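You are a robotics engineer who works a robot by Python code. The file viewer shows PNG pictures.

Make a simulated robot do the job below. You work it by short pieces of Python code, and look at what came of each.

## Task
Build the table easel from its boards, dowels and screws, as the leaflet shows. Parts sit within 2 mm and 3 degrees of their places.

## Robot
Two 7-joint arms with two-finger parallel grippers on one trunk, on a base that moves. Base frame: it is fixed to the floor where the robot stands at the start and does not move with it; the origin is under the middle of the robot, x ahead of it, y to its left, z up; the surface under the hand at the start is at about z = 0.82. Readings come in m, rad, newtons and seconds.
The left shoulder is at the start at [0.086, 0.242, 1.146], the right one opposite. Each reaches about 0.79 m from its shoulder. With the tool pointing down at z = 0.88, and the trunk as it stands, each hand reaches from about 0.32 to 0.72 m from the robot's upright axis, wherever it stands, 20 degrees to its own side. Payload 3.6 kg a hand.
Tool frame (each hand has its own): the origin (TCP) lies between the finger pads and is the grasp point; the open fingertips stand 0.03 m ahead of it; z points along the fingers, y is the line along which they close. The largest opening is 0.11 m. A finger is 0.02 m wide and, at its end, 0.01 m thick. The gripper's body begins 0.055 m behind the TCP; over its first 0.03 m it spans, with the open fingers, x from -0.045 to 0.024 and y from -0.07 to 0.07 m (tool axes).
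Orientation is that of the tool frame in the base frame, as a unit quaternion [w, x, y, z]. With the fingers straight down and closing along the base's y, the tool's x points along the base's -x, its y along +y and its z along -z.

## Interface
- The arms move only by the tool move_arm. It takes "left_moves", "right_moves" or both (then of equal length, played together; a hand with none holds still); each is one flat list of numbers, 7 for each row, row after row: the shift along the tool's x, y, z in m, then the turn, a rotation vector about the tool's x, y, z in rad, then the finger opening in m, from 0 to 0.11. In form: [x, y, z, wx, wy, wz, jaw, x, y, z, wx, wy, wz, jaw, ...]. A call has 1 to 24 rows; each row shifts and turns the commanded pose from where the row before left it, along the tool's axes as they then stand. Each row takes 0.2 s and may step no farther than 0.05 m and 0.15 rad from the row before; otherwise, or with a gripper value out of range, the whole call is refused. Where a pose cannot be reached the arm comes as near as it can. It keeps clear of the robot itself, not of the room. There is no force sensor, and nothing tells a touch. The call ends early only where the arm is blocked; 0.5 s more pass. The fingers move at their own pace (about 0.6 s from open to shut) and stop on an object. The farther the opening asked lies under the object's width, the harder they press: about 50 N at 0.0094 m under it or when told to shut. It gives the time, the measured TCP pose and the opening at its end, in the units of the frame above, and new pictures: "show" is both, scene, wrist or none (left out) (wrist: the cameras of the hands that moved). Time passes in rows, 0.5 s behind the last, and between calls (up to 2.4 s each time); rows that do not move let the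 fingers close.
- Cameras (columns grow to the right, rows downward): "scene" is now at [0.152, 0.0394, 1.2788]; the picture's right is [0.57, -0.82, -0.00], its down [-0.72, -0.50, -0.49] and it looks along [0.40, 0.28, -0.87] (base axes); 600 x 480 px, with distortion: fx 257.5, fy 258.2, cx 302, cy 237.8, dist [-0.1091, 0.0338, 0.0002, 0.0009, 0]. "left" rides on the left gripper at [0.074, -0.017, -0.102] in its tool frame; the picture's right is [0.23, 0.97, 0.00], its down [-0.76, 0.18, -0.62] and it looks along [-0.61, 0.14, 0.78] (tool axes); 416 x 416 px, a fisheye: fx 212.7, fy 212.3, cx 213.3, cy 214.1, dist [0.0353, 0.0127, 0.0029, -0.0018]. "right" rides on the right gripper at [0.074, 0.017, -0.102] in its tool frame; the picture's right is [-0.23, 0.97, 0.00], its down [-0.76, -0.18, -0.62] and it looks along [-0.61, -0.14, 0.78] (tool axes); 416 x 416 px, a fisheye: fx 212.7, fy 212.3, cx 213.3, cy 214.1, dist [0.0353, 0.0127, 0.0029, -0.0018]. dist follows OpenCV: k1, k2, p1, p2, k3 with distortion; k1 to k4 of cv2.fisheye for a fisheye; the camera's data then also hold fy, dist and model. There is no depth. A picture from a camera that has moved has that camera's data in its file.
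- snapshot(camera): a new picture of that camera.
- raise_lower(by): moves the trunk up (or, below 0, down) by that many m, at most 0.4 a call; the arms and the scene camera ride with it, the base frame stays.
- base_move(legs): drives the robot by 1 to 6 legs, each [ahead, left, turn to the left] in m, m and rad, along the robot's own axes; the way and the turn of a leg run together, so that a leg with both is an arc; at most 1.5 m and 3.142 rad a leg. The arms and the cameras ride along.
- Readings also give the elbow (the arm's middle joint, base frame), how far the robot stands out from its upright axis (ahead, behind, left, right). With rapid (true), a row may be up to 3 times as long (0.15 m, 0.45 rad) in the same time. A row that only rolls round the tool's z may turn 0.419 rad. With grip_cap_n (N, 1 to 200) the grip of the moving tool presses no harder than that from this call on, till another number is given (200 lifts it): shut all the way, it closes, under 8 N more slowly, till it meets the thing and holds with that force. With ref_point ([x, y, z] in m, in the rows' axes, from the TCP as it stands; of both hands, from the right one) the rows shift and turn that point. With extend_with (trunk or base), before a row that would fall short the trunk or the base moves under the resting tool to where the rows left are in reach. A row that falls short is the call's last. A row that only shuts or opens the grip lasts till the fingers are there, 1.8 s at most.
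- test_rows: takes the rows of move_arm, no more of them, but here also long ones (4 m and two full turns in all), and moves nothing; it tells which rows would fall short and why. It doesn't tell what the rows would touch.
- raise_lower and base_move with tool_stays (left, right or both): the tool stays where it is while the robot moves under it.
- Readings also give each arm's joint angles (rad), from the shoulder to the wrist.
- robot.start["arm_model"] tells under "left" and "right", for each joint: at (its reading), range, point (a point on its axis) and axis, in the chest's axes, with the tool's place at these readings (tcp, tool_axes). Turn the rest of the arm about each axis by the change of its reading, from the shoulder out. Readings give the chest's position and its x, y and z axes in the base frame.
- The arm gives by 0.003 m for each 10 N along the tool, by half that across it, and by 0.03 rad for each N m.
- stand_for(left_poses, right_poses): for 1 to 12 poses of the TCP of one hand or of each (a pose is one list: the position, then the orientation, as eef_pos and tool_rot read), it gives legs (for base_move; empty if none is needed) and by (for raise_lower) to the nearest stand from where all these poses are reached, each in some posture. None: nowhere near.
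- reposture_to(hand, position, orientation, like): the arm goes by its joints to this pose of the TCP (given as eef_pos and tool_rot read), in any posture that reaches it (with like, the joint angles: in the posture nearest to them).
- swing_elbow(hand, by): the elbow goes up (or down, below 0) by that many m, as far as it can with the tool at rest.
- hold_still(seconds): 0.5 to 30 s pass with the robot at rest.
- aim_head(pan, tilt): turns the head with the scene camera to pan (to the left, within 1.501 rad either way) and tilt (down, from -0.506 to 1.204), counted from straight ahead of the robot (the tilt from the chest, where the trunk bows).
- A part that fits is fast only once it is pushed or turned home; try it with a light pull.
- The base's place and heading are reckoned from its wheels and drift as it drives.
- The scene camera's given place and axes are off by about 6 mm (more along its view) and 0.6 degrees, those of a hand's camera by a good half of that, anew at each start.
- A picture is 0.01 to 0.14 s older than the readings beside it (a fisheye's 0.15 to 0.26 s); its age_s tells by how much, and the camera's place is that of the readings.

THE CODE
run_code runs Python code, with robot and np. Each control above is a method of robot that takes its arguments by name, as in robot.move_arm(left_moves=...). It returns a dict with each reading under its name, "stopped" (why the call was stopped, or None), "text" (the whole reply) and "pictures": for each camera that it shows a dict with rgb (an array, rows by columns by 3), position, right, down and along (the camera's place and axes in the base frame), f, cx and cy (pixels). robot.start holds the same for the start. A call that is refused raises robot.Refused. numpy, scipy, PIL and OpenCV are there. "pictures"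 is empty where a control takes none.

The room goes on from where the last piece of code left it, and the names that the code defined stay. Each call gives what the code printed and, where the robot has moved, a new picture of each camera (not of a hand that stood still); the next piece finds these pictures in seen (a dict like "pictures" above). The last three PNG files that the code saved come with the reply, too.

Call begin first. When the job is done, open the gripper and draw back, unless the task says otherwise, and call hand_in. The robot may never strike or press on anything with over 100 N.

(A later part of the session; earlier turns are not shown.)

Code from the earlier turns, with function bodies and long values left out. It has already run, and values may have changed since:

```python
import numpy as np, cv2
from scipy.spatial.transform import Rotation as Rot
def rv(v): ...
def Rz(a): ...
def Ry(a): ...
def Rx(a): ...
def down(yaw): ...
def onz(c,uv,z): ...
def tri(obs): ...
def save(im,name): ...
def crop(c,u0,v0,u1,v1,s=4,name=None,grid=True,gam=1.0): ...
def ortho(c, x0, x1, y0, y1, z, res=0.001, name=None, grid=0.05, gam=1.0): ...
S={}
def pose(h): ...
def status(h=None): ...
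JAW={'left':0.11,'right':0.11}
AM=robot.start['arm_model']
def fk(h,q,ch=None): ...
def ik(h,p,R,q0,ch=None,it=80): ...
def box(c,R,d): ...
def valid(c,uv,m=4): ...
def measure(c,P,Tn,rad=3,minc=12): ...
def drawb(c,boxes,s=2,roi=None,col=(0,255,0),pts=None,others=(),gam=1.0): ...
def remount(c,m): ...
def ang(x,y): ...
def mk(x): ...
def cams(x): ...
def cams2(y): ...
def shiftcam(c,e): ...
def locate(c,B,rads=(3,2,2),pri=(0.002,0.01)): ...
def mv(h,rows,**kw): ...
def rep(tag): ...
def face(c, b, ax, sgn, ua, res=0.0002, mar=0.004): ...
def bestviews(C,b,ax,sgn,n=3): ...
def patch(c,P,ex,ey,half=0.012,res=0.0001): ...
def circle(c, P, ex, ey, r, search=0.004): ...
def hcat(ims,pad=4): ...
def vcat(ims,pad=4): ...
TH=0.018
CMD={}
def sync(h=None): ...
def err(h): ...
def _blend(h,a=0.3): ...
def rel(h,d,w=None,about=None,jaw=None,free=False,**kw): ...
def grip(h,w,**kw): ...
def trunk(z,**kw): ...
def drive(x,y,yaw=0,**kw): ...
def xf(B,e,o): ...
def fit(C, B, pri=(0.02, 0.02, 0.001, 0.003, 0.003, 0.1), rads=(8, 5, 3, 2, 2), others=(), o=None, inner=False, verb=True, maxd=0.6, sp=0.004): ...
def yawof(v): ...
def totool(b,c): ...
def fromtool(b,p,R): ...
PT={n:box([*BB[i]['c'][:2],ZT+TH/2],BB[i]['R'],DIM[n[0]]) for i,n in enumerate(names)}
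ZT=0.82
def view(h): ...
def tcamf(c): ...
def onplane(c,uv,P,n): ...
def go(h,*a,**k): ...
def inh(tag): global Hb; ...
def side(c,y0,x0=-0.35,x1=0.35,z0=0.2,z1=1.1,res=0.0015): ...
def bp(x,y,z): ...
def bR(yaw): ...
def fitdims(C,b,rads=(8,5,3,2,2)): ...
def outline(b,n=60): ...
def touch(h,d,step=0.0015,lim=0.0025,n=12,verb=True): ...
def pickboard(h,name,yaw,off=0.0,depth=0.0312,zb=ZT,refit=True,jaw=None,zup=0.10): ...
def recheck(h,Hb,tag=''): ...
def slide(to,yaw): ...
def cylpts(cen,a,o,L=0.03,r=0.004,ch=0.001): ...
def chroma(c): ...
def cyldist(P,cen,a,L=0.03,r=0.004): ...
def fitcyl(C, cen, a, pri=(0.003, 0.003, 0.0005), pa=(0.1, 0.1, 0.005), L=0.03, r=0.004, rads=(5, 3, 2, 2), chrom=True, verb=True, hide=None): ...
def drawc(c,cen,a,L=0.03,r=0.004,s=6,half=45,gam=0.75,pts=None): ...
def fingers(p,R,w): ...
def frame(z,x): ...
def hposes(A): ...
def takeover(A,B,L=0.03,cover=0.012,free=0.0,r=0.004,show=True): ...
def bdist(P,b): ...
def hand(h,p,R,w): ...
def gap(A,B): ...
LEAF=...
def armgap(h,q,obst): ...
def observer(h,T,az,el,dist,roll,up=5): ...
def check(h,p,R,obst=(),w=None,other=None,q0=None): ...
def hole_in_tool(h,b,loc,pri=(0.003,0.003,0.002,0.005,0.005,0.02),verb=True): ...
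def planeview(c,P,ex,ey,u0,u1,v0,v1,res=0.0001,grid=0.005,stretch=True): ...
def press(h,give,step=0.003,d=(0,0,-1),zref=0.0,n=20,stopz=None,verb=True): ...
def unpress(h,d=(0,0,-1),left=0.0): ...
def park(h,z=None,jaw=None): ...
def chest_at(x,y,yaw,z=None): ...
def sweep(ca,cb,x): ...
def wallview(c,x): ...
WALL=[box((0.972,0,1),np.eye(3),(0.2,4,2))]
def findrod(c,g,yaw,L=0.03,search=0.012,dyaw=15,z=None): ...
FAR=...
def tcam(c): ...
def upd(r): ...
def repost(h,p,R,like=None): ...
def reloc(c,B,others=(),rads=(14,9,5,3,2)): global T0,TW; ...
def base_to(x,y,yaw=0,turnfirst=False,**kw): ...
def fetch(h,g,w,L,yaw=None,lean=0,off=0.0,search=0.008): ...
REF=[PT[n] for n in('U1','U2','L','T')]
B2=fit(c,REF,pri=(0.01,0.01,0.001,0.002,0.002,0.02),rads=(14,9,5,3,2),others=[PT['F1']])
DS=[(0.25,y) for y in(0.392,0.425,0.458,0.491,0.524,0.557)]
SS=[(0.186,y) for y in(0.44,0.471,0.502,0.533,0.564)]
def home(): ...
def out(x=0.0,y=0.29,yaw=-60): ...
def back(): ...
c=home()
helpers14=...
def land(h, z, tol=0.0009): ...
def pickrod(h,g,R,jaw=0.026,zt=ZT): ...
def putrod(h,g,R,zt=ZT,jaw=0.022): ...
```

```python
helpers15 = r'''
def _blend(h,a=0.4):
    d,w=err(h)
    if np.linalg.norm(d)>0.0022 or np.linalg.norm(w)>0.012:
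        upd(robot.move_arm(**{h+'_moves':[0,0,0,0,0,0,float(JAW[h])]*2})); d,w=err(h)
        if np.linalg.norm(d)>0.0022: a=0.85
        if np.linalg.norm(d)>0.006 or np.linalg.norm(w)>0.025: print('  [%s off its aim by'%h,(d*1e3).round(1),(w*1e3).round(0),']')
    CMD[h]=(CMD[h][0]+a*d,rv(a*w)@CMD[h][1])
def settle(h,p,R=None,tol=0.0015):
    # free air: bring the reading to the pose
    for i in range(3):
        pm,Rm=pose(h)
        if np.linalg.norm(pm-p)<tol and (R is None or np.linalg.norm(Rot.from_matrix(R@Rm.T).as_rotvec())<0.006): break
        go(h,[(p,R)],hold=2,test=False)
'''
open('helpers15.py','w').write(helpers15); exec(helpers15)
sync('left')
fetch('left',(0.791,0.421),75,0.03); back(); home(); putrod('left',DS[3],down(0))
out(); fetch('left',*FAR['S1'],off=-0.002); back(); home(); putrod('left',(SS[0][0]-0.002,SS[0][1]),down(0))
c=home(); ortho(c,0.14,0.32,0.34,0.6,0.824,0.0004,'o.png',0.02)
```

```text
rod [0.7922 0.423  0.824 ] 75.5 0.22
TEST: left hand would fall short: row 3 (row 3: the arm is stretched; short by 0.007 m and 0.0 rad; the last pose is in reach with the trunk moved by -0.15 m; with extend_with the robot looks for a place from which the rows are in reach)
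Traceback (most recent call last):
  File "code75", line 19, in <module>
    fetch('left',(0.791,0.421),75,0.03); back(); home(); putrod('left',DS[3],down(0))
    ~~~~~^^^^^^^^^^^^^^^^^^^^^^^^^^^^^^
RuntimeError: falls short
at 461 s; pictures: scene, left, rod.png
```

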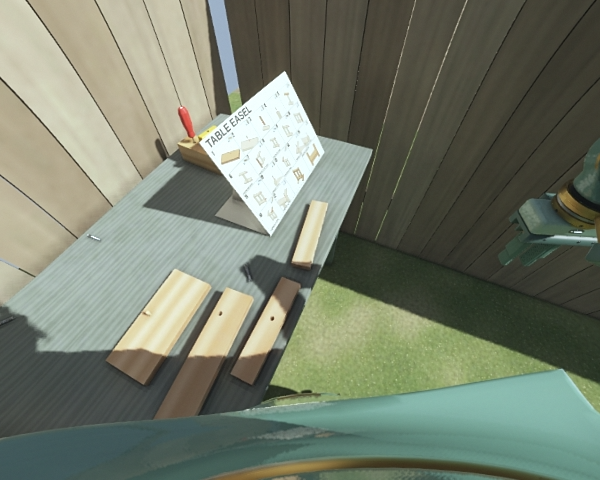

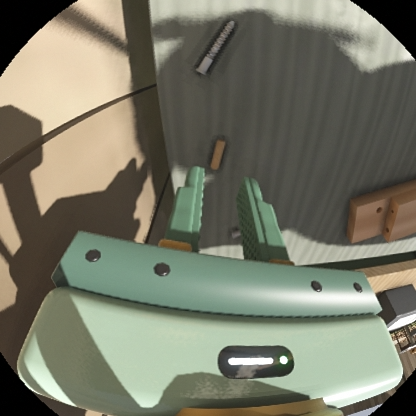

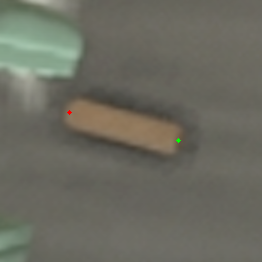

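```python
go('left',[((0.68,0.48,0.93),down(60))]); drive(0.003,0.295,-73); status('left')
fetch('left',(0.791,0.421),75,0.03); status('left'); back(); home(); putrod('left',DS[3],down(0))
out(0.003,0.295,-66); fetch('left',*FAR['S1'],off=-0.002); back(); home(); putrod('left',(SS[0][0]-0.002,SS[0][1]),down(0))
c=home(); ortho(c,0.14,0.32,0.34,0.6,0.824,0.0004,'o.png',0.02)
```

```text
left p [0.7117 0.3295 0.9305] x [-0.674 -0.739  0.004] z [-0.003 -0.003 -1.   ] w 0.0258 q [ 0.07  1.91 -1.16  1.47  2.6  -0.69  1.48] elb [0.5498 0.3982 1.3488]
t 464.4 base [ 0.004   0.2941 -1.276 ] chest [0.0142 0.2659 1.2716] stopped None
 rod [0.7918 0.423  0.824 ] 75.5 0.23
 picked; off by [ 0.5 -0.5 -0.2] width 0.0062
left p [0.7919 0.4247 0.8907] x [-0.25  -0.968 -0.   ] z [ 0.  0. -1.] w 0.0062 q [ 2.75  2.07 -2.34  0.72  1.59 -1.69  1.99] elb [0.5101 0.4425 1.1383]
t 473.0 base [ 0.004   0.2941 -1.275 ] chest [0.0144 0.2653 1.2688] stopped None
  fit n 283/299 med 0.12 in 0.95 e [ 0.5 -4.6 -0.   0.3 -0.8 -7.9] sd [0.1 0.2 0.4 1.7 1.8 1. ]
 put; off by [-0.3 -0.6 -0.1]
 rod [0.7538 0.5168 0.824 ] 26.5 0.35
 picked; off by [-1.6 -0.8  0.2] width 0.0053
  fit n 283/300 med 0.10 in 0.92 e [-0.1 -2.6  0.2 -0.2 -0.4 -4.1] sd [0.1 0.2 0.4 1.7 1.8 1. ]
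  held up 1.7 mm above
 put; off by [-1.9 -2.   1.9]
  fit n 268/291 med 0.09 in 0.97 e [-0.1 -2.   1.3 -0.6 -0.8 -1.7] sd [0.1 0.2 0.4 1.7 1.8 1. ]
at 524 s; pictures: scene, right, left, rod.png, o.png
```

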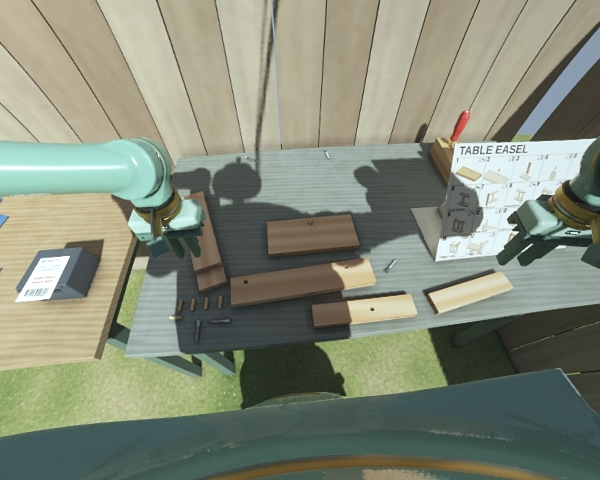

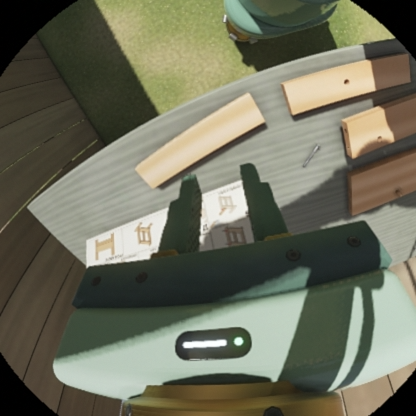

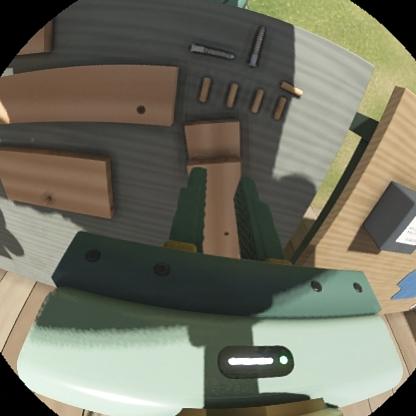

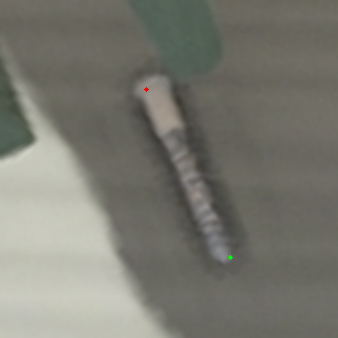

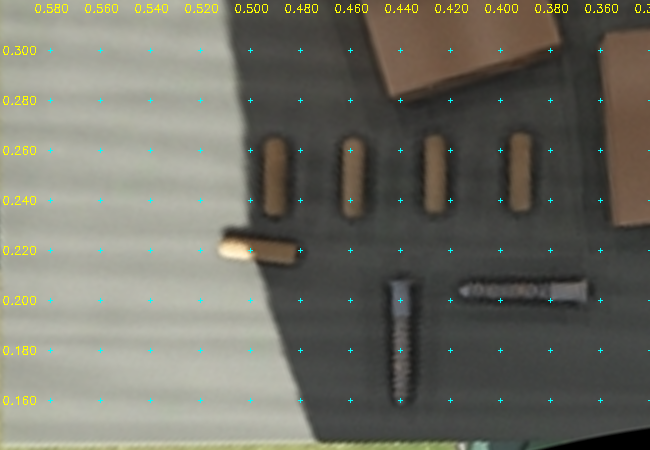

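```python
status('left')
out(0.003,0.26,-70); fetch('left',*FAR['S2'],off=-0.002,lean=-10); status('left'); back(); home(); putrod('left',(SS[1][0]-0.002,SS[1][1]),down(0)@Ry(-10))
c=home(); o1=ortho(c,0.14,0.32,0.34,0.6,0.824,0.0005,None,0.02)
out(0.0,0.0,-65); go('left',[((0.72,0.05,0.92),down(0)@Ry(-20))],hold=2); status('left'); c=view('left')
save(hcat([o1,ortho(c,0.74,0.84,0.0,0.09,0.824,0.00025,None,0.02,gam=0.8)]),'a.png')
```

```text
left p [0.299  0.4202 1.0009] x [-1.    -0.004  0.002] z [-0.002  0.    -1.   ] w 0.0224 q [ 1.78  0.75 -2.02  1.96  1.94 -1.44  1.61] elb [0.1735 0.6565 1.2947]
t 523.7 base [-0.1181  0.2244  0.0056] chest [-0.092   0.2239  1.276 ] stopped None
 rod [0.7918 0.336  0.824 ] 59.5 0.32
 picked; off by [-0.2 -0.   0. ] width 0.0054
left p [0.7946 0.3393 0.8906] x [-0.497 -0.849 -0.179] z [ 0.095  0.152 -0.984] w 0.0054 q [ 1.21  1.52 -2.04  0.9   2.27 -1.01  1.82] elb [0.5473 0.3689 1.2449]
t 538.5 base [ 0.0006  0.259  -1.2224] chest [0.0125 0.2307 1.2768] stopped None
  fit n 297/314 med 0.10 in 0.94 e [-0.   4.8 -0.7  0.7 -0.2 10.1] sd [0.1 0.2 0.4 1.7 1.8 0.9]
 put; off by [0.2 0.1 0.6]
  fit n 283/295 med 0.10 in 0.96 e [ 2.1 -1.5 -0.5  0.4 -0.6 -1.1] sd [0.1 0.2 0.4 1.7 1.8 0.9]
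left p [0.7186 0.0474 0.9198] x [-0.94  -0.003 -0.342] z [ 0.342 -0.    -0.94 ] w 0.0229 q [ 1.16  1.76 -1.8   1.64  1.39 -0.83  1.54] elb [0.5129 0.2154 1.2878]
t 565.4 base [-0.0024 -0.0024 -1.1373] chest [ 0.011  -0.024   1.2786] stopped None
at 565 s; pictures: scene, right, left, rod.png, a.png
```

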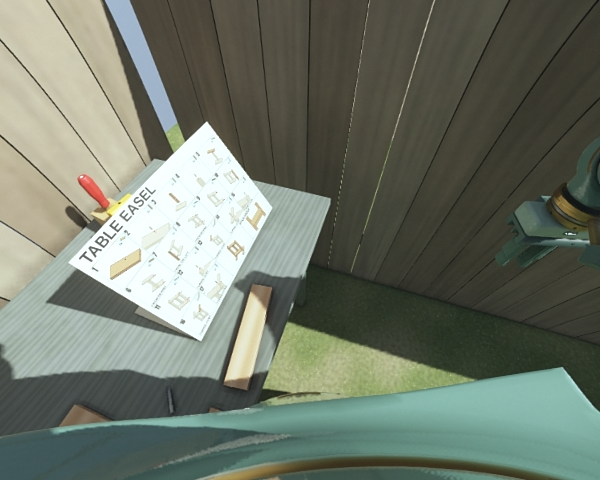

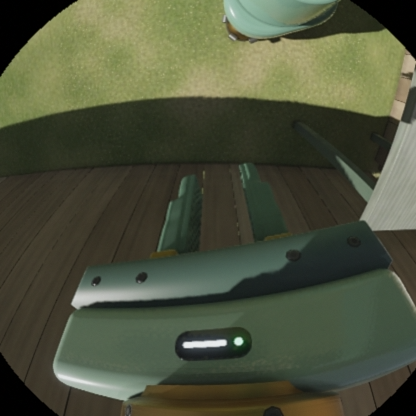

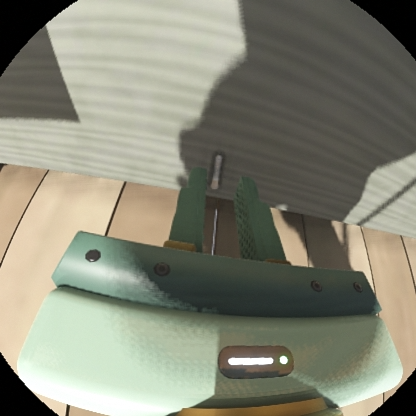

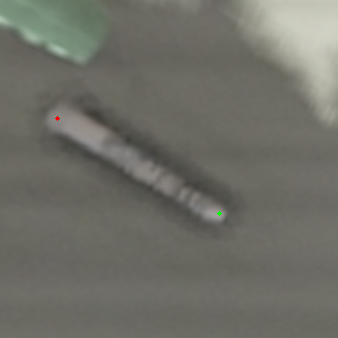

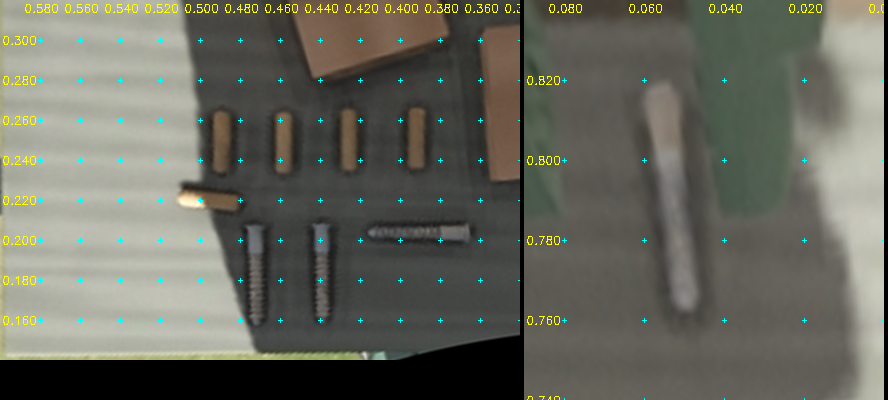

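```python
fetch('left',(0.789,0.053),6,0.05,off=-0.002,lean=-10); back(); home(); putrod('left',(SS[2][0]-0.002,SS[2][1]),down(0)@Ry(-10))
home()
go('left',[((0.33,0.15,0.97),down(-30))]); drive(-0.08,0.08,0)
go('left',[((0.33,-0.02,0.95),down(-47))],hold=2); c=view('left'); status('left')
ortho(c,0.26,0.36,-0.10,0.0,0.824,0.00025,'o.png',0.02,gam=0.8)
```

```text
rod [0.789 0.053 0.824] 8.0 0.33
 picked; off by [ 0.5 -0.5 -0.4] width 0.0058
  fit n 297/317 med 0.11 in 0.95 e [-3.   3.4 -0.3 -0.3 -0.5  2.4] sd [0.1 0.2 0.4 1.7 1.8 0.9]
 put; off by [-0.8  1.2  0.4]
  fit n 287/294 med 0.10 in 0.96 e [ 0.6 -3.2  0.7  0.2 -0.1 -1.8] sd [0.1 0.2 0.4 1.7 1.8 0.9]
left p [ 0.3301 -0.0181  0.9503] x [-0.68   0.734 -0.003] z [ 0.004 -0.001 -1.   ] w 0.0225 q [ 1.29 -0.09 -1.57  1.31  1.78 -1.83  1.16] elb [0.2554 0.2584 1.1683]
t 593.1 base [-0.0844  0.0766 -0.008 ] chest [-0.0541  0.0761  1.2779] stopped None
at 593 s; pictures: scene, right, left, rod.png, o.png
```

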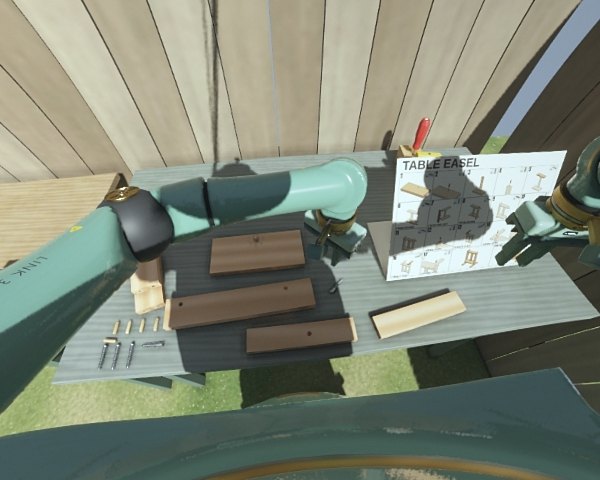

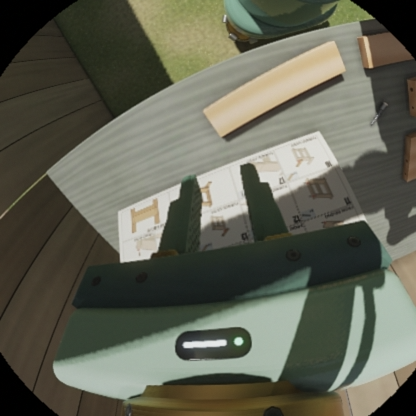

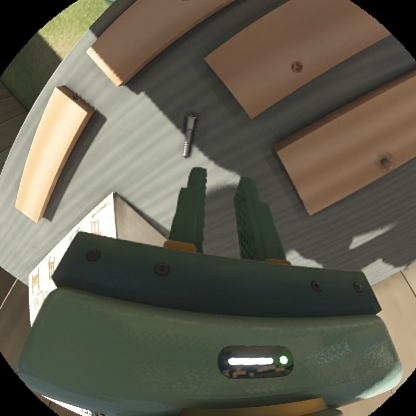

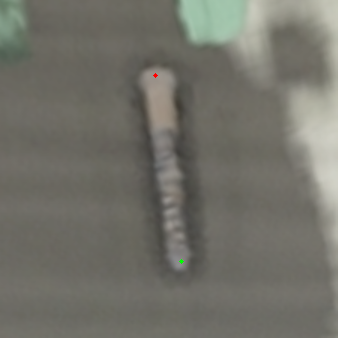

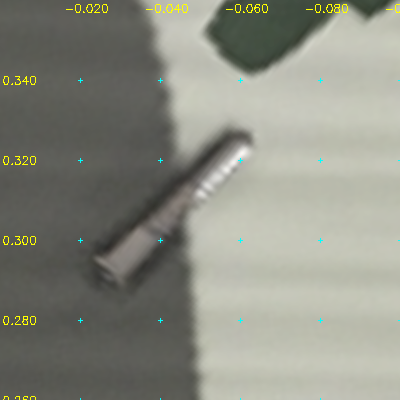

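```python
pickrod('left',(0.309,-0.044),down(-46))
go('left',[((0.33,0.2,0.97),down(-30))],step=0.03); drive(-0.12,0.22,0); home()
go('left',[((0.24,0.50,0.97),down(-90)),((0.2,0.53,0.95),down(-179))],rstep=0.14); status('left')
putrod('left',(SS[3][0],SS[3][1]),down(-180))
go('left',[((0.24,0.50,0.97),down(-90))]); c=home(); ortho(c,0.14,0.32,0.34,0.6,0.824,0.0005,'o.png',0.02)
for st in [(-0.01,-0.35,-70),(-0.01,-0.35,-80),(-0.01,-0.3,-70)]:
  for z in (1.3,1.36):
    ch=chest_at(*st,z=z); print(st,z,fk('left',np.zeros(7),ch)[2][1])
    for p,yw,lean in [((0.812,-0.44),-90,0),((0.812,-0.44),-90,-20),((0.707,-0.468),0,-15),((0.60,-0.49),0,0),((0.655,-0.378,0.93),0,0)]:
        R=down(yw)@Ry(lean); pp=np.array([*p[:2],p[2] if len(p)>2 else 0.82])-R[:,2]*0.03
        q,e=ik('left',pp,R,[1.4,1.4,-1.7,0.9,1.8,-1.3,1.3+np.radians(yw)],ch); P=fk('left',q,ch)[2]; PP=np.vstack([np.linspace(P[i],P[i+1],8) for i in (2,3,4)])
        print('  ',p,yw,lean,q.round(2),round(e,4),'leaflet %.3f'%(min(bdist(PP,b).min() for b in LEAF)-0.05))
```

```text
picked; off by [0.9 0.9 0.4] width 0.0055
  fit n 296/315 med 0.10 in 0.95 e [-2.9  3.7 -0.6  0.6 -0.1 -0.1] sd [0.1 0.2 0.4 1.7 1.8 0.9]
left p [0.1992 0.5295 0.9487] x [ 1.     0.019 -0.002] z [-0.002  0.002 -1.   ] w 0.0055 q [ 1.02  1.3  -1.41  2.26  1.63 -1.61 -1.64] elb [0.0279 0.7495 1.2157]
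t 609.3 base [-0.1177  0.2168 -0.0078] chest [-0.0865  0.2175  1.2783] stopped None
 put; off by [0.8 1.2 0. ]
  fit n 282/292 med 0.09 in 0.96 e [ 0.8 -1.1  1.2 -0.  -0.2  0.7] sd [0.1 0.2 0.4 1.7 1.8 0.9]
(-0.01, -0.35, -70) 1.3 [ 0.2323 -0.3149  1.2987]
   (0.812, -0.44) -90 0 [ 0.93  0.95 -1.97  0.13  2.83 -1.25 -1.03] 0.062 leaflet 0.022
   (0.812, -0.44) -90 -20 [ 0.69  1.19 -1.36  0.51  2.79 -1.06 -1.18] 0.0462 leaflet 0.057
   (0.707, -0.468) 0 -15 [ 1.14  1.31 -1.89  1.26  1.54 -0.8   1.63] 0.0 leaflet 0.092
   (0.6, -0.49) 0 0 [ 1.17  1.33 -1.88  1.48  1.75 -0.92  1.66] 0.0001 leaflet 0.062
   (0.655, -0.378, 0.93) 0 0 [ 1.33  1.76 -1.82  1.64  1.92 -1.19  1.4 ] 0.0 leaflet 0.130
(-0.01, -0.35, -70) 1.36 [ 0.2323 -0.3149  1.3587]
   (0.812, -0.44) -90 0 [ 0.77  0.9  -1.85  0.11  2.83 -1.16 -1.08] 0.0958 leaflet 0.045
   (0.812, -0.44) -90 -20 [ 0.54  1.09 -1.2   0.46  2.72 -1.03 -1.21] 0.0848 leaflet 0.074
   (0.707, -0.468) 0 -15 [ 1.01  1.14 -1.92  1.02  1.63 -0.62  1.51] 0.0 leaflet 0.090
   (0.6, -0.49) 0 0 [ 1.05  1.18 -1.92  1.27  1.8  -0.75  1.54] 0.0001 leaflet 0.062
   (0.655, -0.378, 0.93) 0 0 [ 1.21  1.64 -1.9   1.52  1.91 -0.94  1.31] 0.0 leaflet 0.138
(-0.01, -0.35, -80) 1.3 [ 0.2347 -0.3575  1.2987]
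   (0.812, -0.44) -90 0 [ 0.68  1.27 -1.68  0.46  2.76 -1.11 -0.99] 0.0536 leaflet 0.069
   (0.812, -0.44) -90 -20 [ 0.42  1.07 -0.16  0.06  2.11 -1.45 -1.24] 0.0728 leaflet 0.033
   (0.707, -0.468) 0 -15 [ 1.07  1.52 -1.99  1.35  1.54 -0.61  1.64] 0.0 leaflet 0.100
   (0.6, -0.49) 0 0 [ 1.12  1.55 -1.98  1.57  1.75 -0.74  1.61] 0.0 leaflet 0.062
   (0.655, -0.378, 0.93) 0 0 [ 1.34  2.01 -1.93  1.67  1.95 -1.08  1.28] 0.0 leaflet 0.131
(-0.01, -0.35, -80) 1.36 [ 0.2347 -0.3575  1.3587]
   (0.812, -0.44) -90 0 [ 0.51  1.21 -1.57  0.46  2.76 -1.   -1.02] 0.0774 leaflet 0.097
   (0.812, -0.44) -90 -20 [ 0.04  1.04 -0.21  0.46  2.33 -1.27 -1.11] 0.1162 leaflet 0.053
   (0.707, -0.468) 0 -15 [ 0.92  1.32 -2.04  1.12  1.66 -0.42  1.53] 0.0001 leaflet 0.099
   (0.6, -0.49) 0 0 [ 0.99  1.37 -2.02  1.37  1.84 -0.55  1.48] 0.0002 leaflet 0.062
   (0.655, -0.378, 0.93) 0 0 [ 1.24  1.85 -2.08  1.55  1.98 -0.79  1.17] 0.0001 leaflet 0.139
(-0.01, -0.3, -70) 1.3 [ 0.2323 -0.2649  1.2987]
   (0.812, -0.44) -90 0 [ 0.97  0.88 -2.    0.1   2.83 -1.27 -0.96] 0.0776 leaflet 0.014
   (0.812, -0.44) -90 -20 [ 0.82  1.12 -1.5   0.46  2.77 -1.06 -1.13] 0.0557 leaflet 0.052
   (0.707, -0.468) 0 -15 [ 1.16  1.19 -1.85  1.15  1.6  -0.87  1.63] 0.0 leaflet 0.086
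   (0.6, -0.49) 0 0 [ 1.19  1.2  -1.84  1.36  1.8  -1.    1.68] 0.0 leaflet 0.062
   (0.655, -0.378, 0.93) 0 0 [ 1.34  1.64 -1.78  1.59  1.93 -1.24  1.5 ] 0.0 leaflet 0.131
(-0.01, -0.3, -70) 1.36 [ 0.2323 -0.2649  1.3587]
   (0.812, -0.44) -90 0 [ 0.83  0.84 -1.9   0.1   2.83 -1.17 -1.01] 0.1091 leaflet 0.042
   (0.812, -0.44) -90 -20 [ 0.67  1.06 -1.4   0.46  2.78 -0.97 -1.18] 0.0879 leaflet 0.076
   (0.707, -0.468) 0 -15 [ 1.02  1.01 -1.87  0.88  1.7  -0.72  1.48] 0.0001 leaflet 0.083
   (0.6, -0.49) 0 0 [ 1.07  1.06 -1.87  1.14  1.86 -0.84  1.54] 0.0001 leaflet 0.062
   (0.655, -0.378, 0.93) 0 0 [ 1.22  1.53 -1.85  1.47  1.91 -1.01  1.41] 0.0 leaflet 0.138
at 621 s; pictures: scene, right, left, o.png
```

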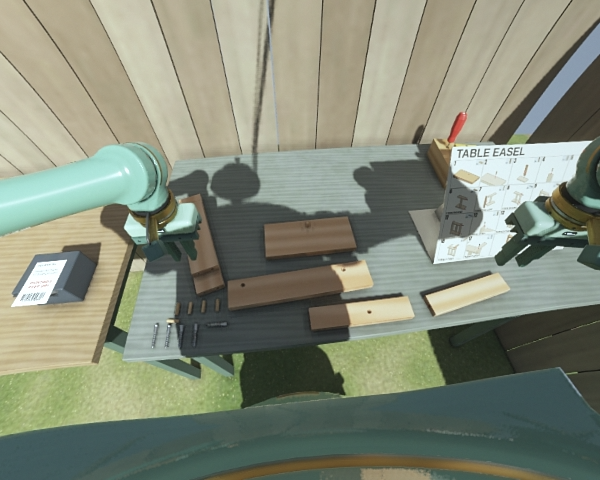

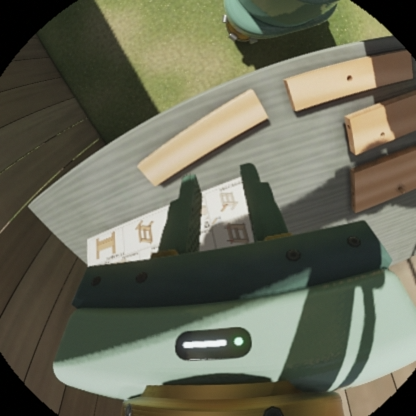

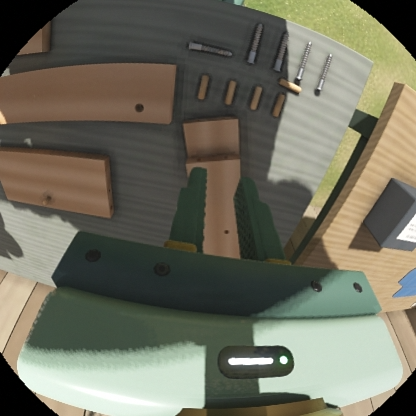

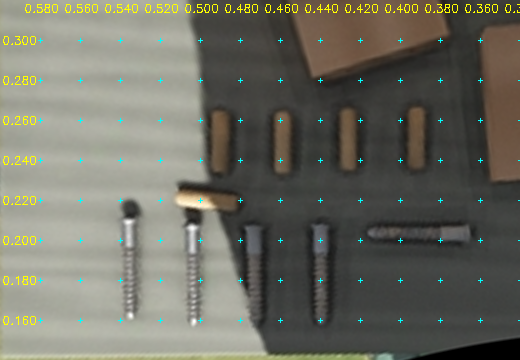

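```python
park('left'); trunk(1.38)
go('right',[(bp(0.33,-0.40,1.22),bR(-30),0.026)]); status()
drive(-0.01,-0.33,72); status()
go('right',[((0.62,-0.47,1.17),down(10)@Ry(-12))],hold=2); status('right'); V3=[view('right')]
go('right',[((0.70,-0.53,1.12),down(25)@Ry(-20))],hold=2); V3.append(view('right'))
go('right',[((0.72,-0.33,1.13),down(-5)@Ry(-20))],hold=2); V3.append(view('right')); status('right')
save(hcat([crop(c,120,0,380,200,2,gam=0.8) for c in V3[:2]]),'a.png')
```

```text
left p [0.1928 0.6163 1.1587] x [-0.985 -0.171 -0.009] z [ 0.01  -0.003 -1.   ] w 0.0222 q [ 1.1   1.57 -1.18  2.23  2.06 -1.78  1.4 ] elb [-0.0538  0.7722  1.3758]
right p [ 0.2088 -0.1836  1.2208] x [-0.861  0.509 -0.002] z [ 0.003  0.001 -1.   ] w 0.0261 q [ 0.61  1.42 -0.39  2.15  2.39 -2.26  2.  ] elb [-0.0323 -0.3311  1.3459]
t 626.4 base [-0.1186  0.2182 -0.0085] chest [-0.1057  0.218   1.3765] stopped None
STOPPED stopped in leg 1: the robot was blocked (the scanner: something stands in an arm's way); the commanded pose is now the measured one
Traceback (most recent call last):
  File "code80", line 4, in <module>
    drive(-0.01,-0.33,72); status()
    ~~~~~^^^^^^^^^^^^^^^^
RuntimeError: base stopped
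at 634 s; pictures: scene, right, left
```

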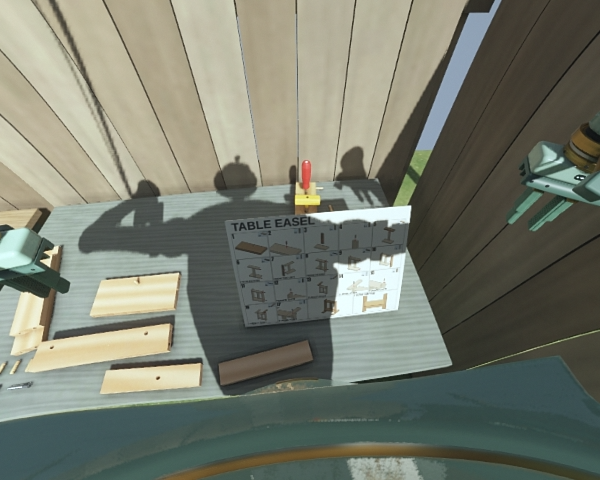

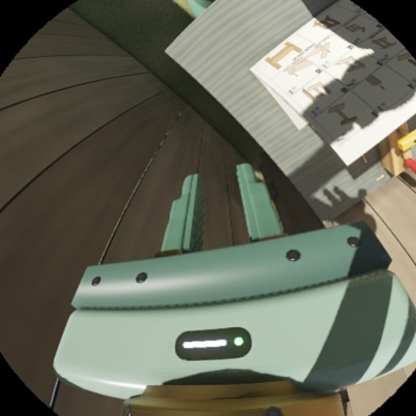

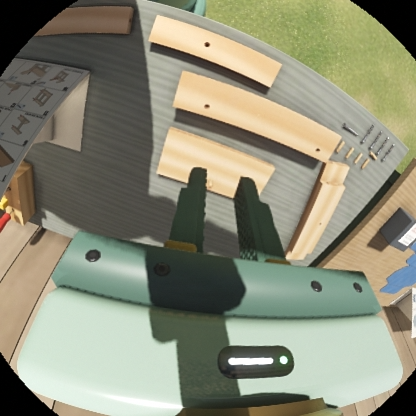

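```python
status(); print(S['stands out'])
drive(-0.01,-0.33,72,turnfirst=True); status(); print(S['stands out'])
go('right',[((0.62,-0.47,1.17),down(10)@Ry(-12))],hold=2); status('right'); V3=[view('right')]
go('right',[((0.70,-0.53,1.12),down(25)@Ry(-20))],hold=2); V3.append(view('right'))
go('right',[((0.72,-0.33,1.13),down(-5)@Ry(-20))],hold=2); V3.append(view('right')); status('right')
save(hcat([crop(c,120,0,380,200,2,gam=0.8) for c in V3[:2]]),'a.png')
```

```text
left p [0.2955 0.0963 1.1582] x [-0.985 -0.17  -0.009] z [ 0.01  -0.003 -1.   ] w 0.0222 q [ 1.1   1.57 -1.18  2.23  2.06 -1.78  1.4 ] elb [0.0489 0.2534 1.3759]
right p [ 0.3104 -0.7047  1.2208] x [-0.86   0.511 -0.002] z [ 0.003  0.001 -1.   ] w 0.0261 q [ 0.61  1.42 -0.39  2.15  2.39 -2.26  2.  ] elb [ 0.0668 -0.8507  1.3437]
t 634.1 base [-0.0096 -0.299  -0.0005] chest [-0.0023 -0.3015  1.3778] stopped stopped in leg 1: the robot was blocked (the scanner: something stands in an arm's way); the commanded pose is now the measured one
[0.375, 0.322, 0.619, 0.619]
left p [-0.2975  0.0841  1.1587] x [-0.141 -0.99  -0.008] z [ 0.005  0.008 -1.   ] w 0.0222 q [ 1.1   1.57 -1.18  2.23  2.06 -1.78  1.4 ] elb [-0.5226 -0.1045  1.3746]
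right p [ 0.4695 -0.1462  1.2209] x [-0.748 -0.664 -0.001] z [-0.     0.002 -1.   ] w 0.0261 q [ 0.61  1.42 -0.39  2.15  2.39 -2.26  2.  ] elb [ 0.5335 -0.4237  1.3438]
t 638.7 base [-0.017  -0.3364  1.2495] chest [-0.0097 -0.3209  1.3791] stopped None
[0.377, 0.298, 0.62, 0.619]
right p [ 0.6207 -0.4715  1.1701] x [-0.963 -0.172 -0.206] z [ 0.203  0.037 -0.979] w 0.0261 q [ 1.04  2.46 -1.61  2.01  1.95 -1.02  0.92] elb [ 0.3751 -0.6277  1.4949]
t 642.0 base [-0.017  -0.3363  1.2495] chest [-0.0096 -0.3231  1.3785] stopped None
right p [ 0.7207 -0.3308  1.131 ] x [-0.934  0.079 -0.347] z [ 0.346 -0.031 -0.938] w 0.0261 q [ 1.07  1.92 -1.46  1.71  1.66 -1.21  1.62] elb [ 0.4929 -0.5393  1.4207]
t 645.8 base [-0.017  -0.3364  1.2495] chest [-0.0097 -0.3234  1.3784] stopped None
at 646 s; pictures: scene, right, left, a.png
```

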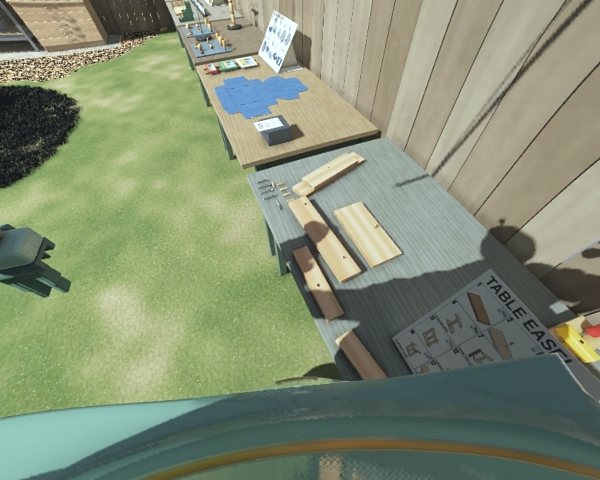

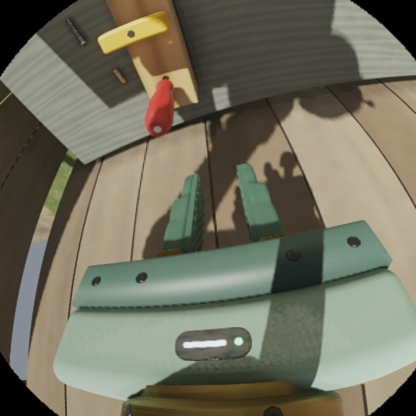

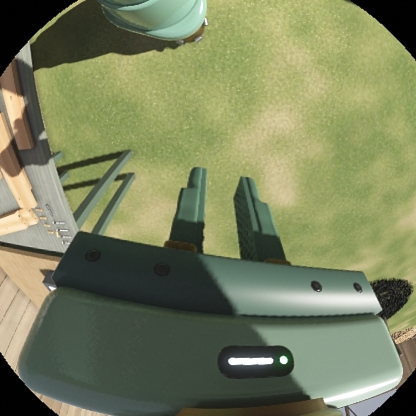

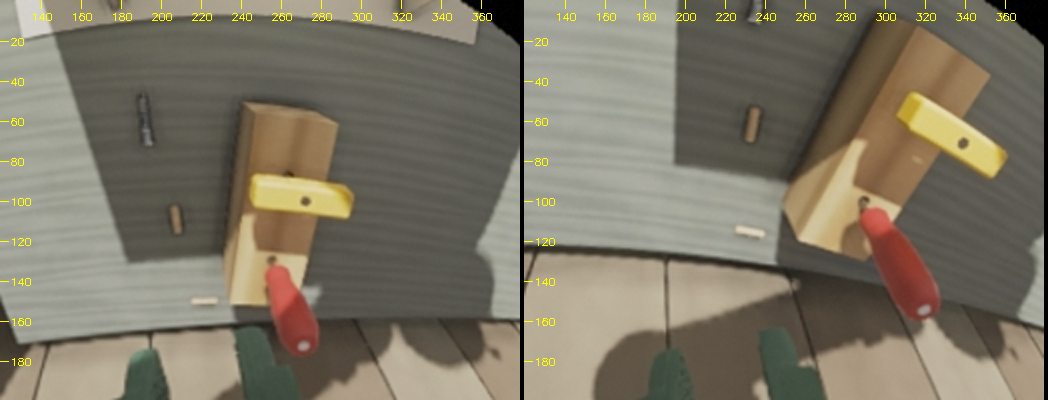

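```python
def q2(x,y,second=False): return (120+(x-(524 if second else 0)+.5)/2-.5,(y+.5)/2-.5)
A_,B_,C_=V3
for n,a,b,c in [('driver top',(304,346),(924,310),(157,129)),('key top',(305,201),(963,144),(131,34)),('driver hole',(271,260),(864,203),(166,78)),('block back right',(230,306),(797,241),None),('block front left',(338,124),(990,76),None),('block front right',(253,112),(915,27),None),('dowel far',(204,301),(750,232),None)]:
    o=[(A_,q2(*a)),(B_,q2(*b,True))]+([(C_,c)] if c else []); print(n,*tri(o))
print('key hole',onz(A_,q2(289,175),0.88))
save(hcat([ortho(A_,0.55,0.85,-0.55,-0.3,0.824,0.0005,None,0.02,gam=0.8),ortho(B_,0.55,0.85,-0.55,-0.3,0.824,0.0005,None,0.02,gam=0.8)]),'a.png')
```

```text
driver top [ 0.7256 -0.3875  1.0162] [0.0016, 0.0009, 0.0008]
key top [ 0.6351 -0.3808  0.9562] [0.0015, 0.0008, 0.0008]
driver hole [ 0.721  -0.3865  0.8896] [0.0013, 0.0002, 0.0013]
block back right [ 0.7733 -0.4266  0.8878] [0.002, 0.002]
block front left [ 0.5888 -0.3369  0.8891] [0.001, 0.001]
block front right [ 0.582  -0.4083  0.8889] [0.0003, 0.0003]
dowel far [ 0.8081 -0.4489  0.824 ] [0.0011, 0.0011]
key hole [[ 0.6399 -0.3733  0.88  ]]
at 646 s; pictures: a.png
```

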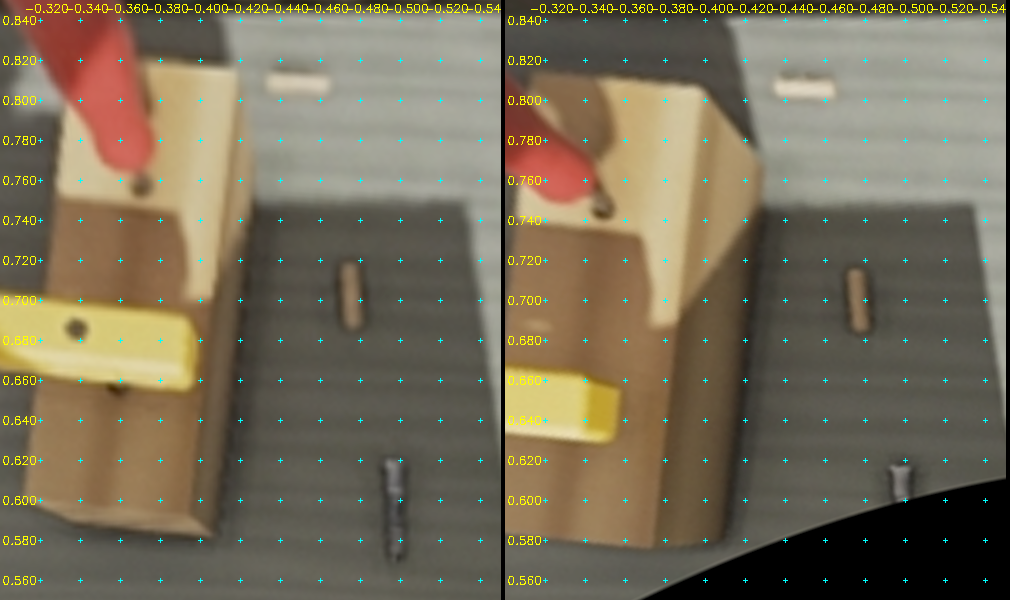

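```python
ct=tcamf(view('left'))
print(onplane(ct,[(79,231),(362,272)],(0,0,-0.055),(0,0,1)),onplane(ct,[(55,288),(376,313),(18,360),(401,372)],(0.024,0,0),(1,0,0)),sep='\n')
TOOLS=[box((0.681,-0.382,0.8545),Rz(-5.4),(0.194,0.074,0.069)),box((0.723,-0.387,0.96),np.eye(3),(0.028,0.028,0.115)),box((0.635,-0.381,0.946),Rz(-5.4),(0.022,0.082,0.022))]
def rodpose(g,R,zt=ZT):
    low=np.array([0.01*np.sign(-R[2,0]) if abs(R[2,0])>0.05 else 0,0,0.03]); return np.array([g[0],g[1],zt])-R@low
ch=chest_at(0.012,-0.336,72,z=1.28)
for g,R in [((0.596,-0.497),down(1)),((0.70,-0.476),down(3)),((0.70,-0.476),down(3)@Rx(-6)),((0.70,-0.476),down(3)@Rx(-6)@Ry(-12)),((0.808,-0.451),down(65)@Ry(-22)@Rx(4)),((0.808,-0.451),down(60)@Ry(-25)@Rx(4))]:
    p=rodpose(g,R); Hd=hand('right',p,R,0.026); q,e=ik('right',p,R,S['right_joint angles'],ch); P=fk('right',q,ch)[2]; PP=np.vstack([np.linspace(P[i],P[i+1],8) for i in (2,3,4)])
    print(g,R[:,2].round(2),'tools',[round(gap(Hd,[t]),3) for t in TOOLS],'leaf %.3f wall %.3f'%(gap(Hd,LEAF),gap(Hd,WALL)),q.round(2),round(e,4),'arm %.3f'%(min(bdist(PP,b).min() for b in LEAF)-0.05),'reach %.3f'%np.linalg.norm(P[5]-P[1]))
```

```text
[[ 0.0216 -0.0555 -0.055 ]
 [ 0.0215  0.0563 -0.055 ]]
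[[ 0.024  -0.0516 -0.0778]
 [ 0.024   0.049  -0.0764]
 [ 0.024  -0.0528 -0.0975]
 [ 0.024   0.0498 -0.0989]]
(0.596, -0.497) [ 0.  0. -1.] tools [np.float64(0.019), np.float64(0.073), np.float64(0.004)] leaf -0.022 wall 0.227 [ 1.15  1.98 -2.33  1.74  1.73 -0.44  1.  ] 0.0001 arm 0.056 reach 0.433
(0.7, -0.476) [ 0.  0. -1.] tools [np.float64(0.016), np.float64(0.003), np.float64(0.016)] leaf 0.076 wall 0.121 [ 1.27  1.78 -2.37  1.29  2.35 -0.66  0.51] 0.0 arm 0.119 reach 0.514
(0.7, -0.476) [-0.01  0.1  -0.99] tools [np.float64(0.022), np.float64(0.013), np.float64(0.018)] leaf 0.077 wall 0.120 [ 1.48  1.85 -2.5   1.25  2.48 -0.69  0.34] 0.0002 arm 0.110 reach 0.520
(0.7, -0.476) [ 0.2   0.11 -0.97] tools [np.float64(0.018), np.float64(0.013), np.float64(0.004)] leaf 0.058 wall 0.132 [ 1.35  1.9  -2.42  1.43  2.08 -0.34  0.54] 0.0001 arm 0.095 reach 0.492
(0.808, -0.451) [ 0.22  0.31 -0.92] tools [np.float64(0.009), np.float64(0.009), np.float64(0.085)] leaf 0.188 wall -0.001 [ 1.55  1.79 -2.54  1.08  2.83 -0.54 -1.13] 0.0377 arm 0.119 reach 0.545
(0.808, -0.451) [ 0.27  0.33 -0.9 ] tools [np.float64(0.009), np.float64(0.009), np.float64(0.082)] leaf 0.177 wall 0.003 [ 2.52  2.16 -2.51  0.79  1.95 -1.02 -0.78] 0.0 arm -0.001 reach 0.576
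at 646 s; pictures: none, as the robot has not moved
```

```python
src=open('helpers11.py').read().replace("(0.069,0.14,0.03)","(0.069,max(0.116,w+0.032),0.03)").replace("(0.085,0.13,0.04)","(0.085,0.112,0.04)").replace("; WALL=[box((0.96,0,1),np.eye(3),(0.2,4,2))]","")
open('helpers11.py','w').write(src); exec(src)
def clr(h,obst=None):
    q=S[h+'_joint angles']; g=armgap(h,q,obst or LEAF); print('  %s arm clear %.3f'%(h,g),np.round(q,2),S[h+'_elbow'].round(3)); return g
go('right',[((0.62,-0.50,1.17),down(60)),((0.62,-0.51,1.15),down(130)),((0.62,-0.51,1.12),down(181))]); clr('right')
trunk(1.33); clr('right')
go('right',[((0.60,-0.50,0.98),down(181))],hold=2); clr('right'); c=view('right')
cen,w,s_,im=findrod(c,(0.596,-0.497),1,0.05,0.008,10); print(cen,w,s_); save(im,'rod.png')
```

```text
right arm clear 0.173 [ 1.79  2.45 -1.78  1.79  1.99 -1.84 -1.96] [ 0.369 -0.65   1.33 ]
  right arm clear 0.174 [ 1.14  2.36 -1.78  1.79  2.14 -1.15 -2.27] [ 0.4   -0.619  1.424]
  right arm clear 0.100 [ 1.24  2.2  -2.07  1.76  1.92 -0.88 -2.22] [ 0.432 -0.606  1.377]
[ 0.5956 -0.4978  0.824 ] 0.0 0.29358041286468506
at 655 s; pictures: scene, right, left, rod.png
```

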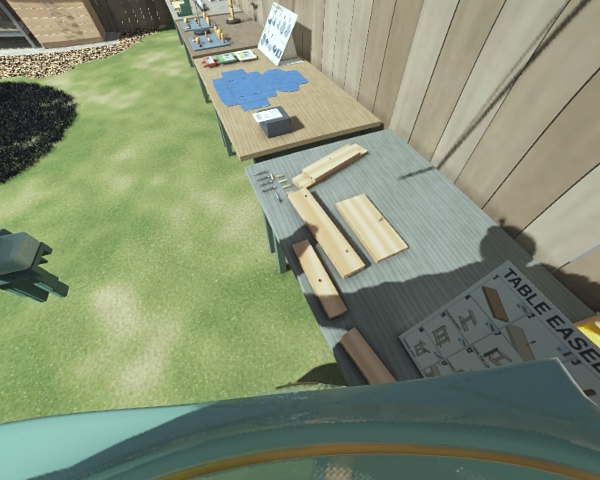

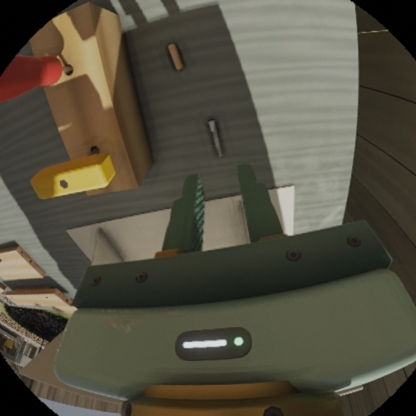

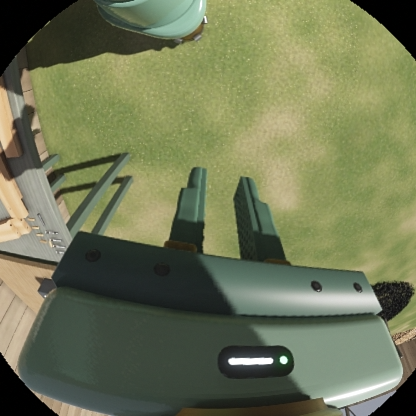

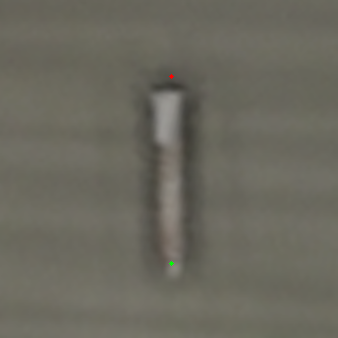

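```python
go('right',[((0.597,-0.498,0.91),down(180))]); assert clr('right')>0.04
pickrod('right',(0.596,-0.498),down(180)); clr('right')
def leave(yaw):
    p=CMD['right'][0]; go('right',[((min(p[0],0.70),-0.50,1.06),None),((0.62,-0.50,1.17),down(yaw))],step=0.03); trunk(1.38)
    go('right',[(bp(0.36,-0.42,1.22),down(yaw))],step=0.03)
    drive(-0.14,0.38,25)
def homeR(yaw):
    go('right',[((0.30,0.40,1.02),down(yaw))],hold=2,step=0.03); c=view('right'); reloc(c,[PT[n] for n in('U1','U2','L','T')],[PT['F1']]); return view('right')
leave(180); trunk(1.30); status()
c=homeR(180); ortho(c,0.12,0.32,0.34,0.62,0.824,0.0005,'o.png',0.02); status('right')
```

```text
right arm clear 0.066 [ 1.36  2.06 -2.34  1.65  1.83 -0.67 -2.22] [ 0.456 -0.583  1.34 ]
 picked; off by [-1.1 -0.7 -1. ] width 0.0054
  right arm clear 0.066 [ 0.85  1.82 -2.18  1.59  2.3  -0.29 -2.63] [ 0.506 -0.517  1.355]
left p [-0.0399  0.871   1.0793] x [-0.81  -0.586 -0.01 ] z [ 0.01   0.003 -1.   ] w 0.0222 q [ 0.56  1.63 -0.65  2.27  2.03 -1.7   1.36] elb [-0.3267  0.9058  1.3124]
right p [0.3611 0.1542 1.1384] x [ 0.694 -0.72   0.004] z [ 0.002 -0.004 -1.   ] w 0.0055 q [-0.17  2.04  0.04  2.06  2.28 -1.39 -1.  ] elb [ 0.1804 -0.0449  1.4306]
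t 678.0 base [-0.1406  0.3781  0.4555] chest [-0.1196  0.3867  1.3014] stopped None
TEST: right hand would fall short: row 10 (row 10: joint 1, 2 at its end (1 is at the shoulder); short by 0.006 m and 0.017 rad; another posture of the arm reaches the last pose; with extend_with the robot looks for a place from which the rows are in reach)
Traceback (most recent call last):
  File "code85", line 11, in <module>
    c=homeR(180); ortho(c,0.12,0.32,0.34,0.62,0.824,0.0005,'o.png',0.02); status('right')
  File "code85", line 9, in homeR
    go('right',[((0.30,0.40,1.02),down(yaw))],hold=2,step=0.03); c=view('right'); reloc(c,[PT[n] for n in('U1','U2','L','T')],[PT['F1']]); return view('right')
    ~~^^^^^^^^^^^^^^^^^^^^^^^^^^^^^^^^^^^^^^^^^^^^^^^^^^^^^^^^^
RuntimeError: falls short
at 678 s; pictures: scene, right, left
```

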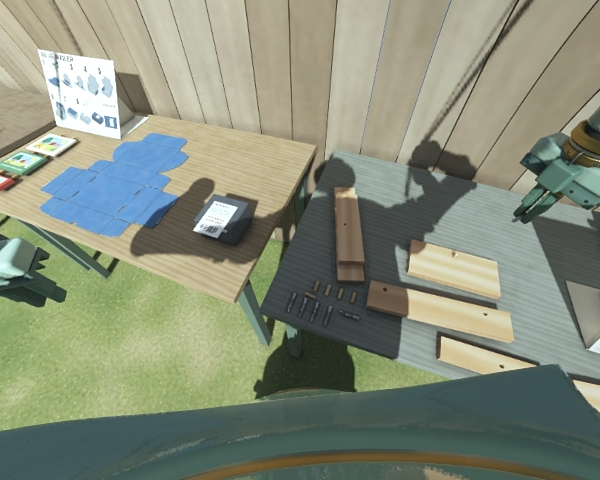

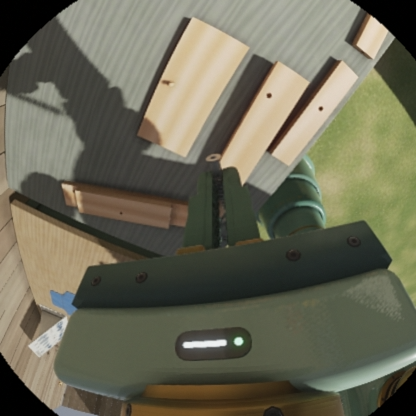

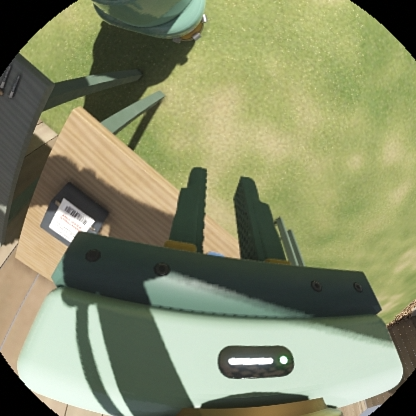

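```python
helpers16 = r'''
def bestq(h,p,R,ch=None,seeds=None,w7=1.0,obst=None):
    rg=np.array(AM[h]['range']); out=[]; rs=np.random.RandomState(1)
    for k in range(seeds or 24):
        q0=np.array([1.2,0.7,-1.5,1.6,1.6,-1.3,0])+rs.randn(7)*[0.5,0.4,0.6,0.2,0.7,0.5,1.6]
        q,e=ik(h,np.array(p,float),R,np.clip(q0,rg[:,0]+.1,rg[:,1]-.1),ch,it=50)
        if e>1e-3: continue
        m=np.minimum(q-rg[:,0],rg[:,1]-q); m[3]=1; m[6]/=w7
        P=fk(h,q,ch)[2]; sc=np.minimum(m,0.8).min()-0.05*np.abs(q-[1.2,0.7,-1.5,1.6,1.6,-1.3,0])[:6].sum()
        if P[3][2]<1.0: sc-=1
        out.append((sc,q))
    out.sort(key=lambda a:-a[0]); return out[0][1] if out else None
def nice(h,p,R,**kw):
    q=bestq(h,p,R,**kw); repost(h,p,R,q); print('  reposture',np.round(S[h+'_joint angles'],2)); go(h,[(p,R)],hold=1,test=False)
'''
open('helpers16.py','w').write(helpers16); exec(helpers16)
nice('right',(0.33,0.28,1.08),down(160))
c=homeR(180); ortho(c,0.12,0.32,0.34,0.62,0.824,0.0005,'o.png',0.02); status('right')
```

```text
reposture [ 1.63  1.15 -1.66  2.13  2.07 -1.8  -0.8 ]
  fit n 370/389 med 0.21 in 0.87 e [ 0.3 -1.7 -0.6  1.8  1.6 -4.5] sd [0.2 0.1 0.5 1.8 1.9 1.1]
right p [0.2987 0.4001 1.02  ] x [ 1.     0.003 -0.001] z [-0.001 -0.004 -1.   ] w 0.0055 q [ 1.47  0.74 -1.66  1.98  1.91 -1.73 -0.91] elb [0.3073 0.1142 1.2562]
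t 684.2 base [-0.1413  0.3774  0.4601] chest [-0.1187  0.3851  1.2998] stopped None
at 684 s; pictures: scene, right, o.png
```

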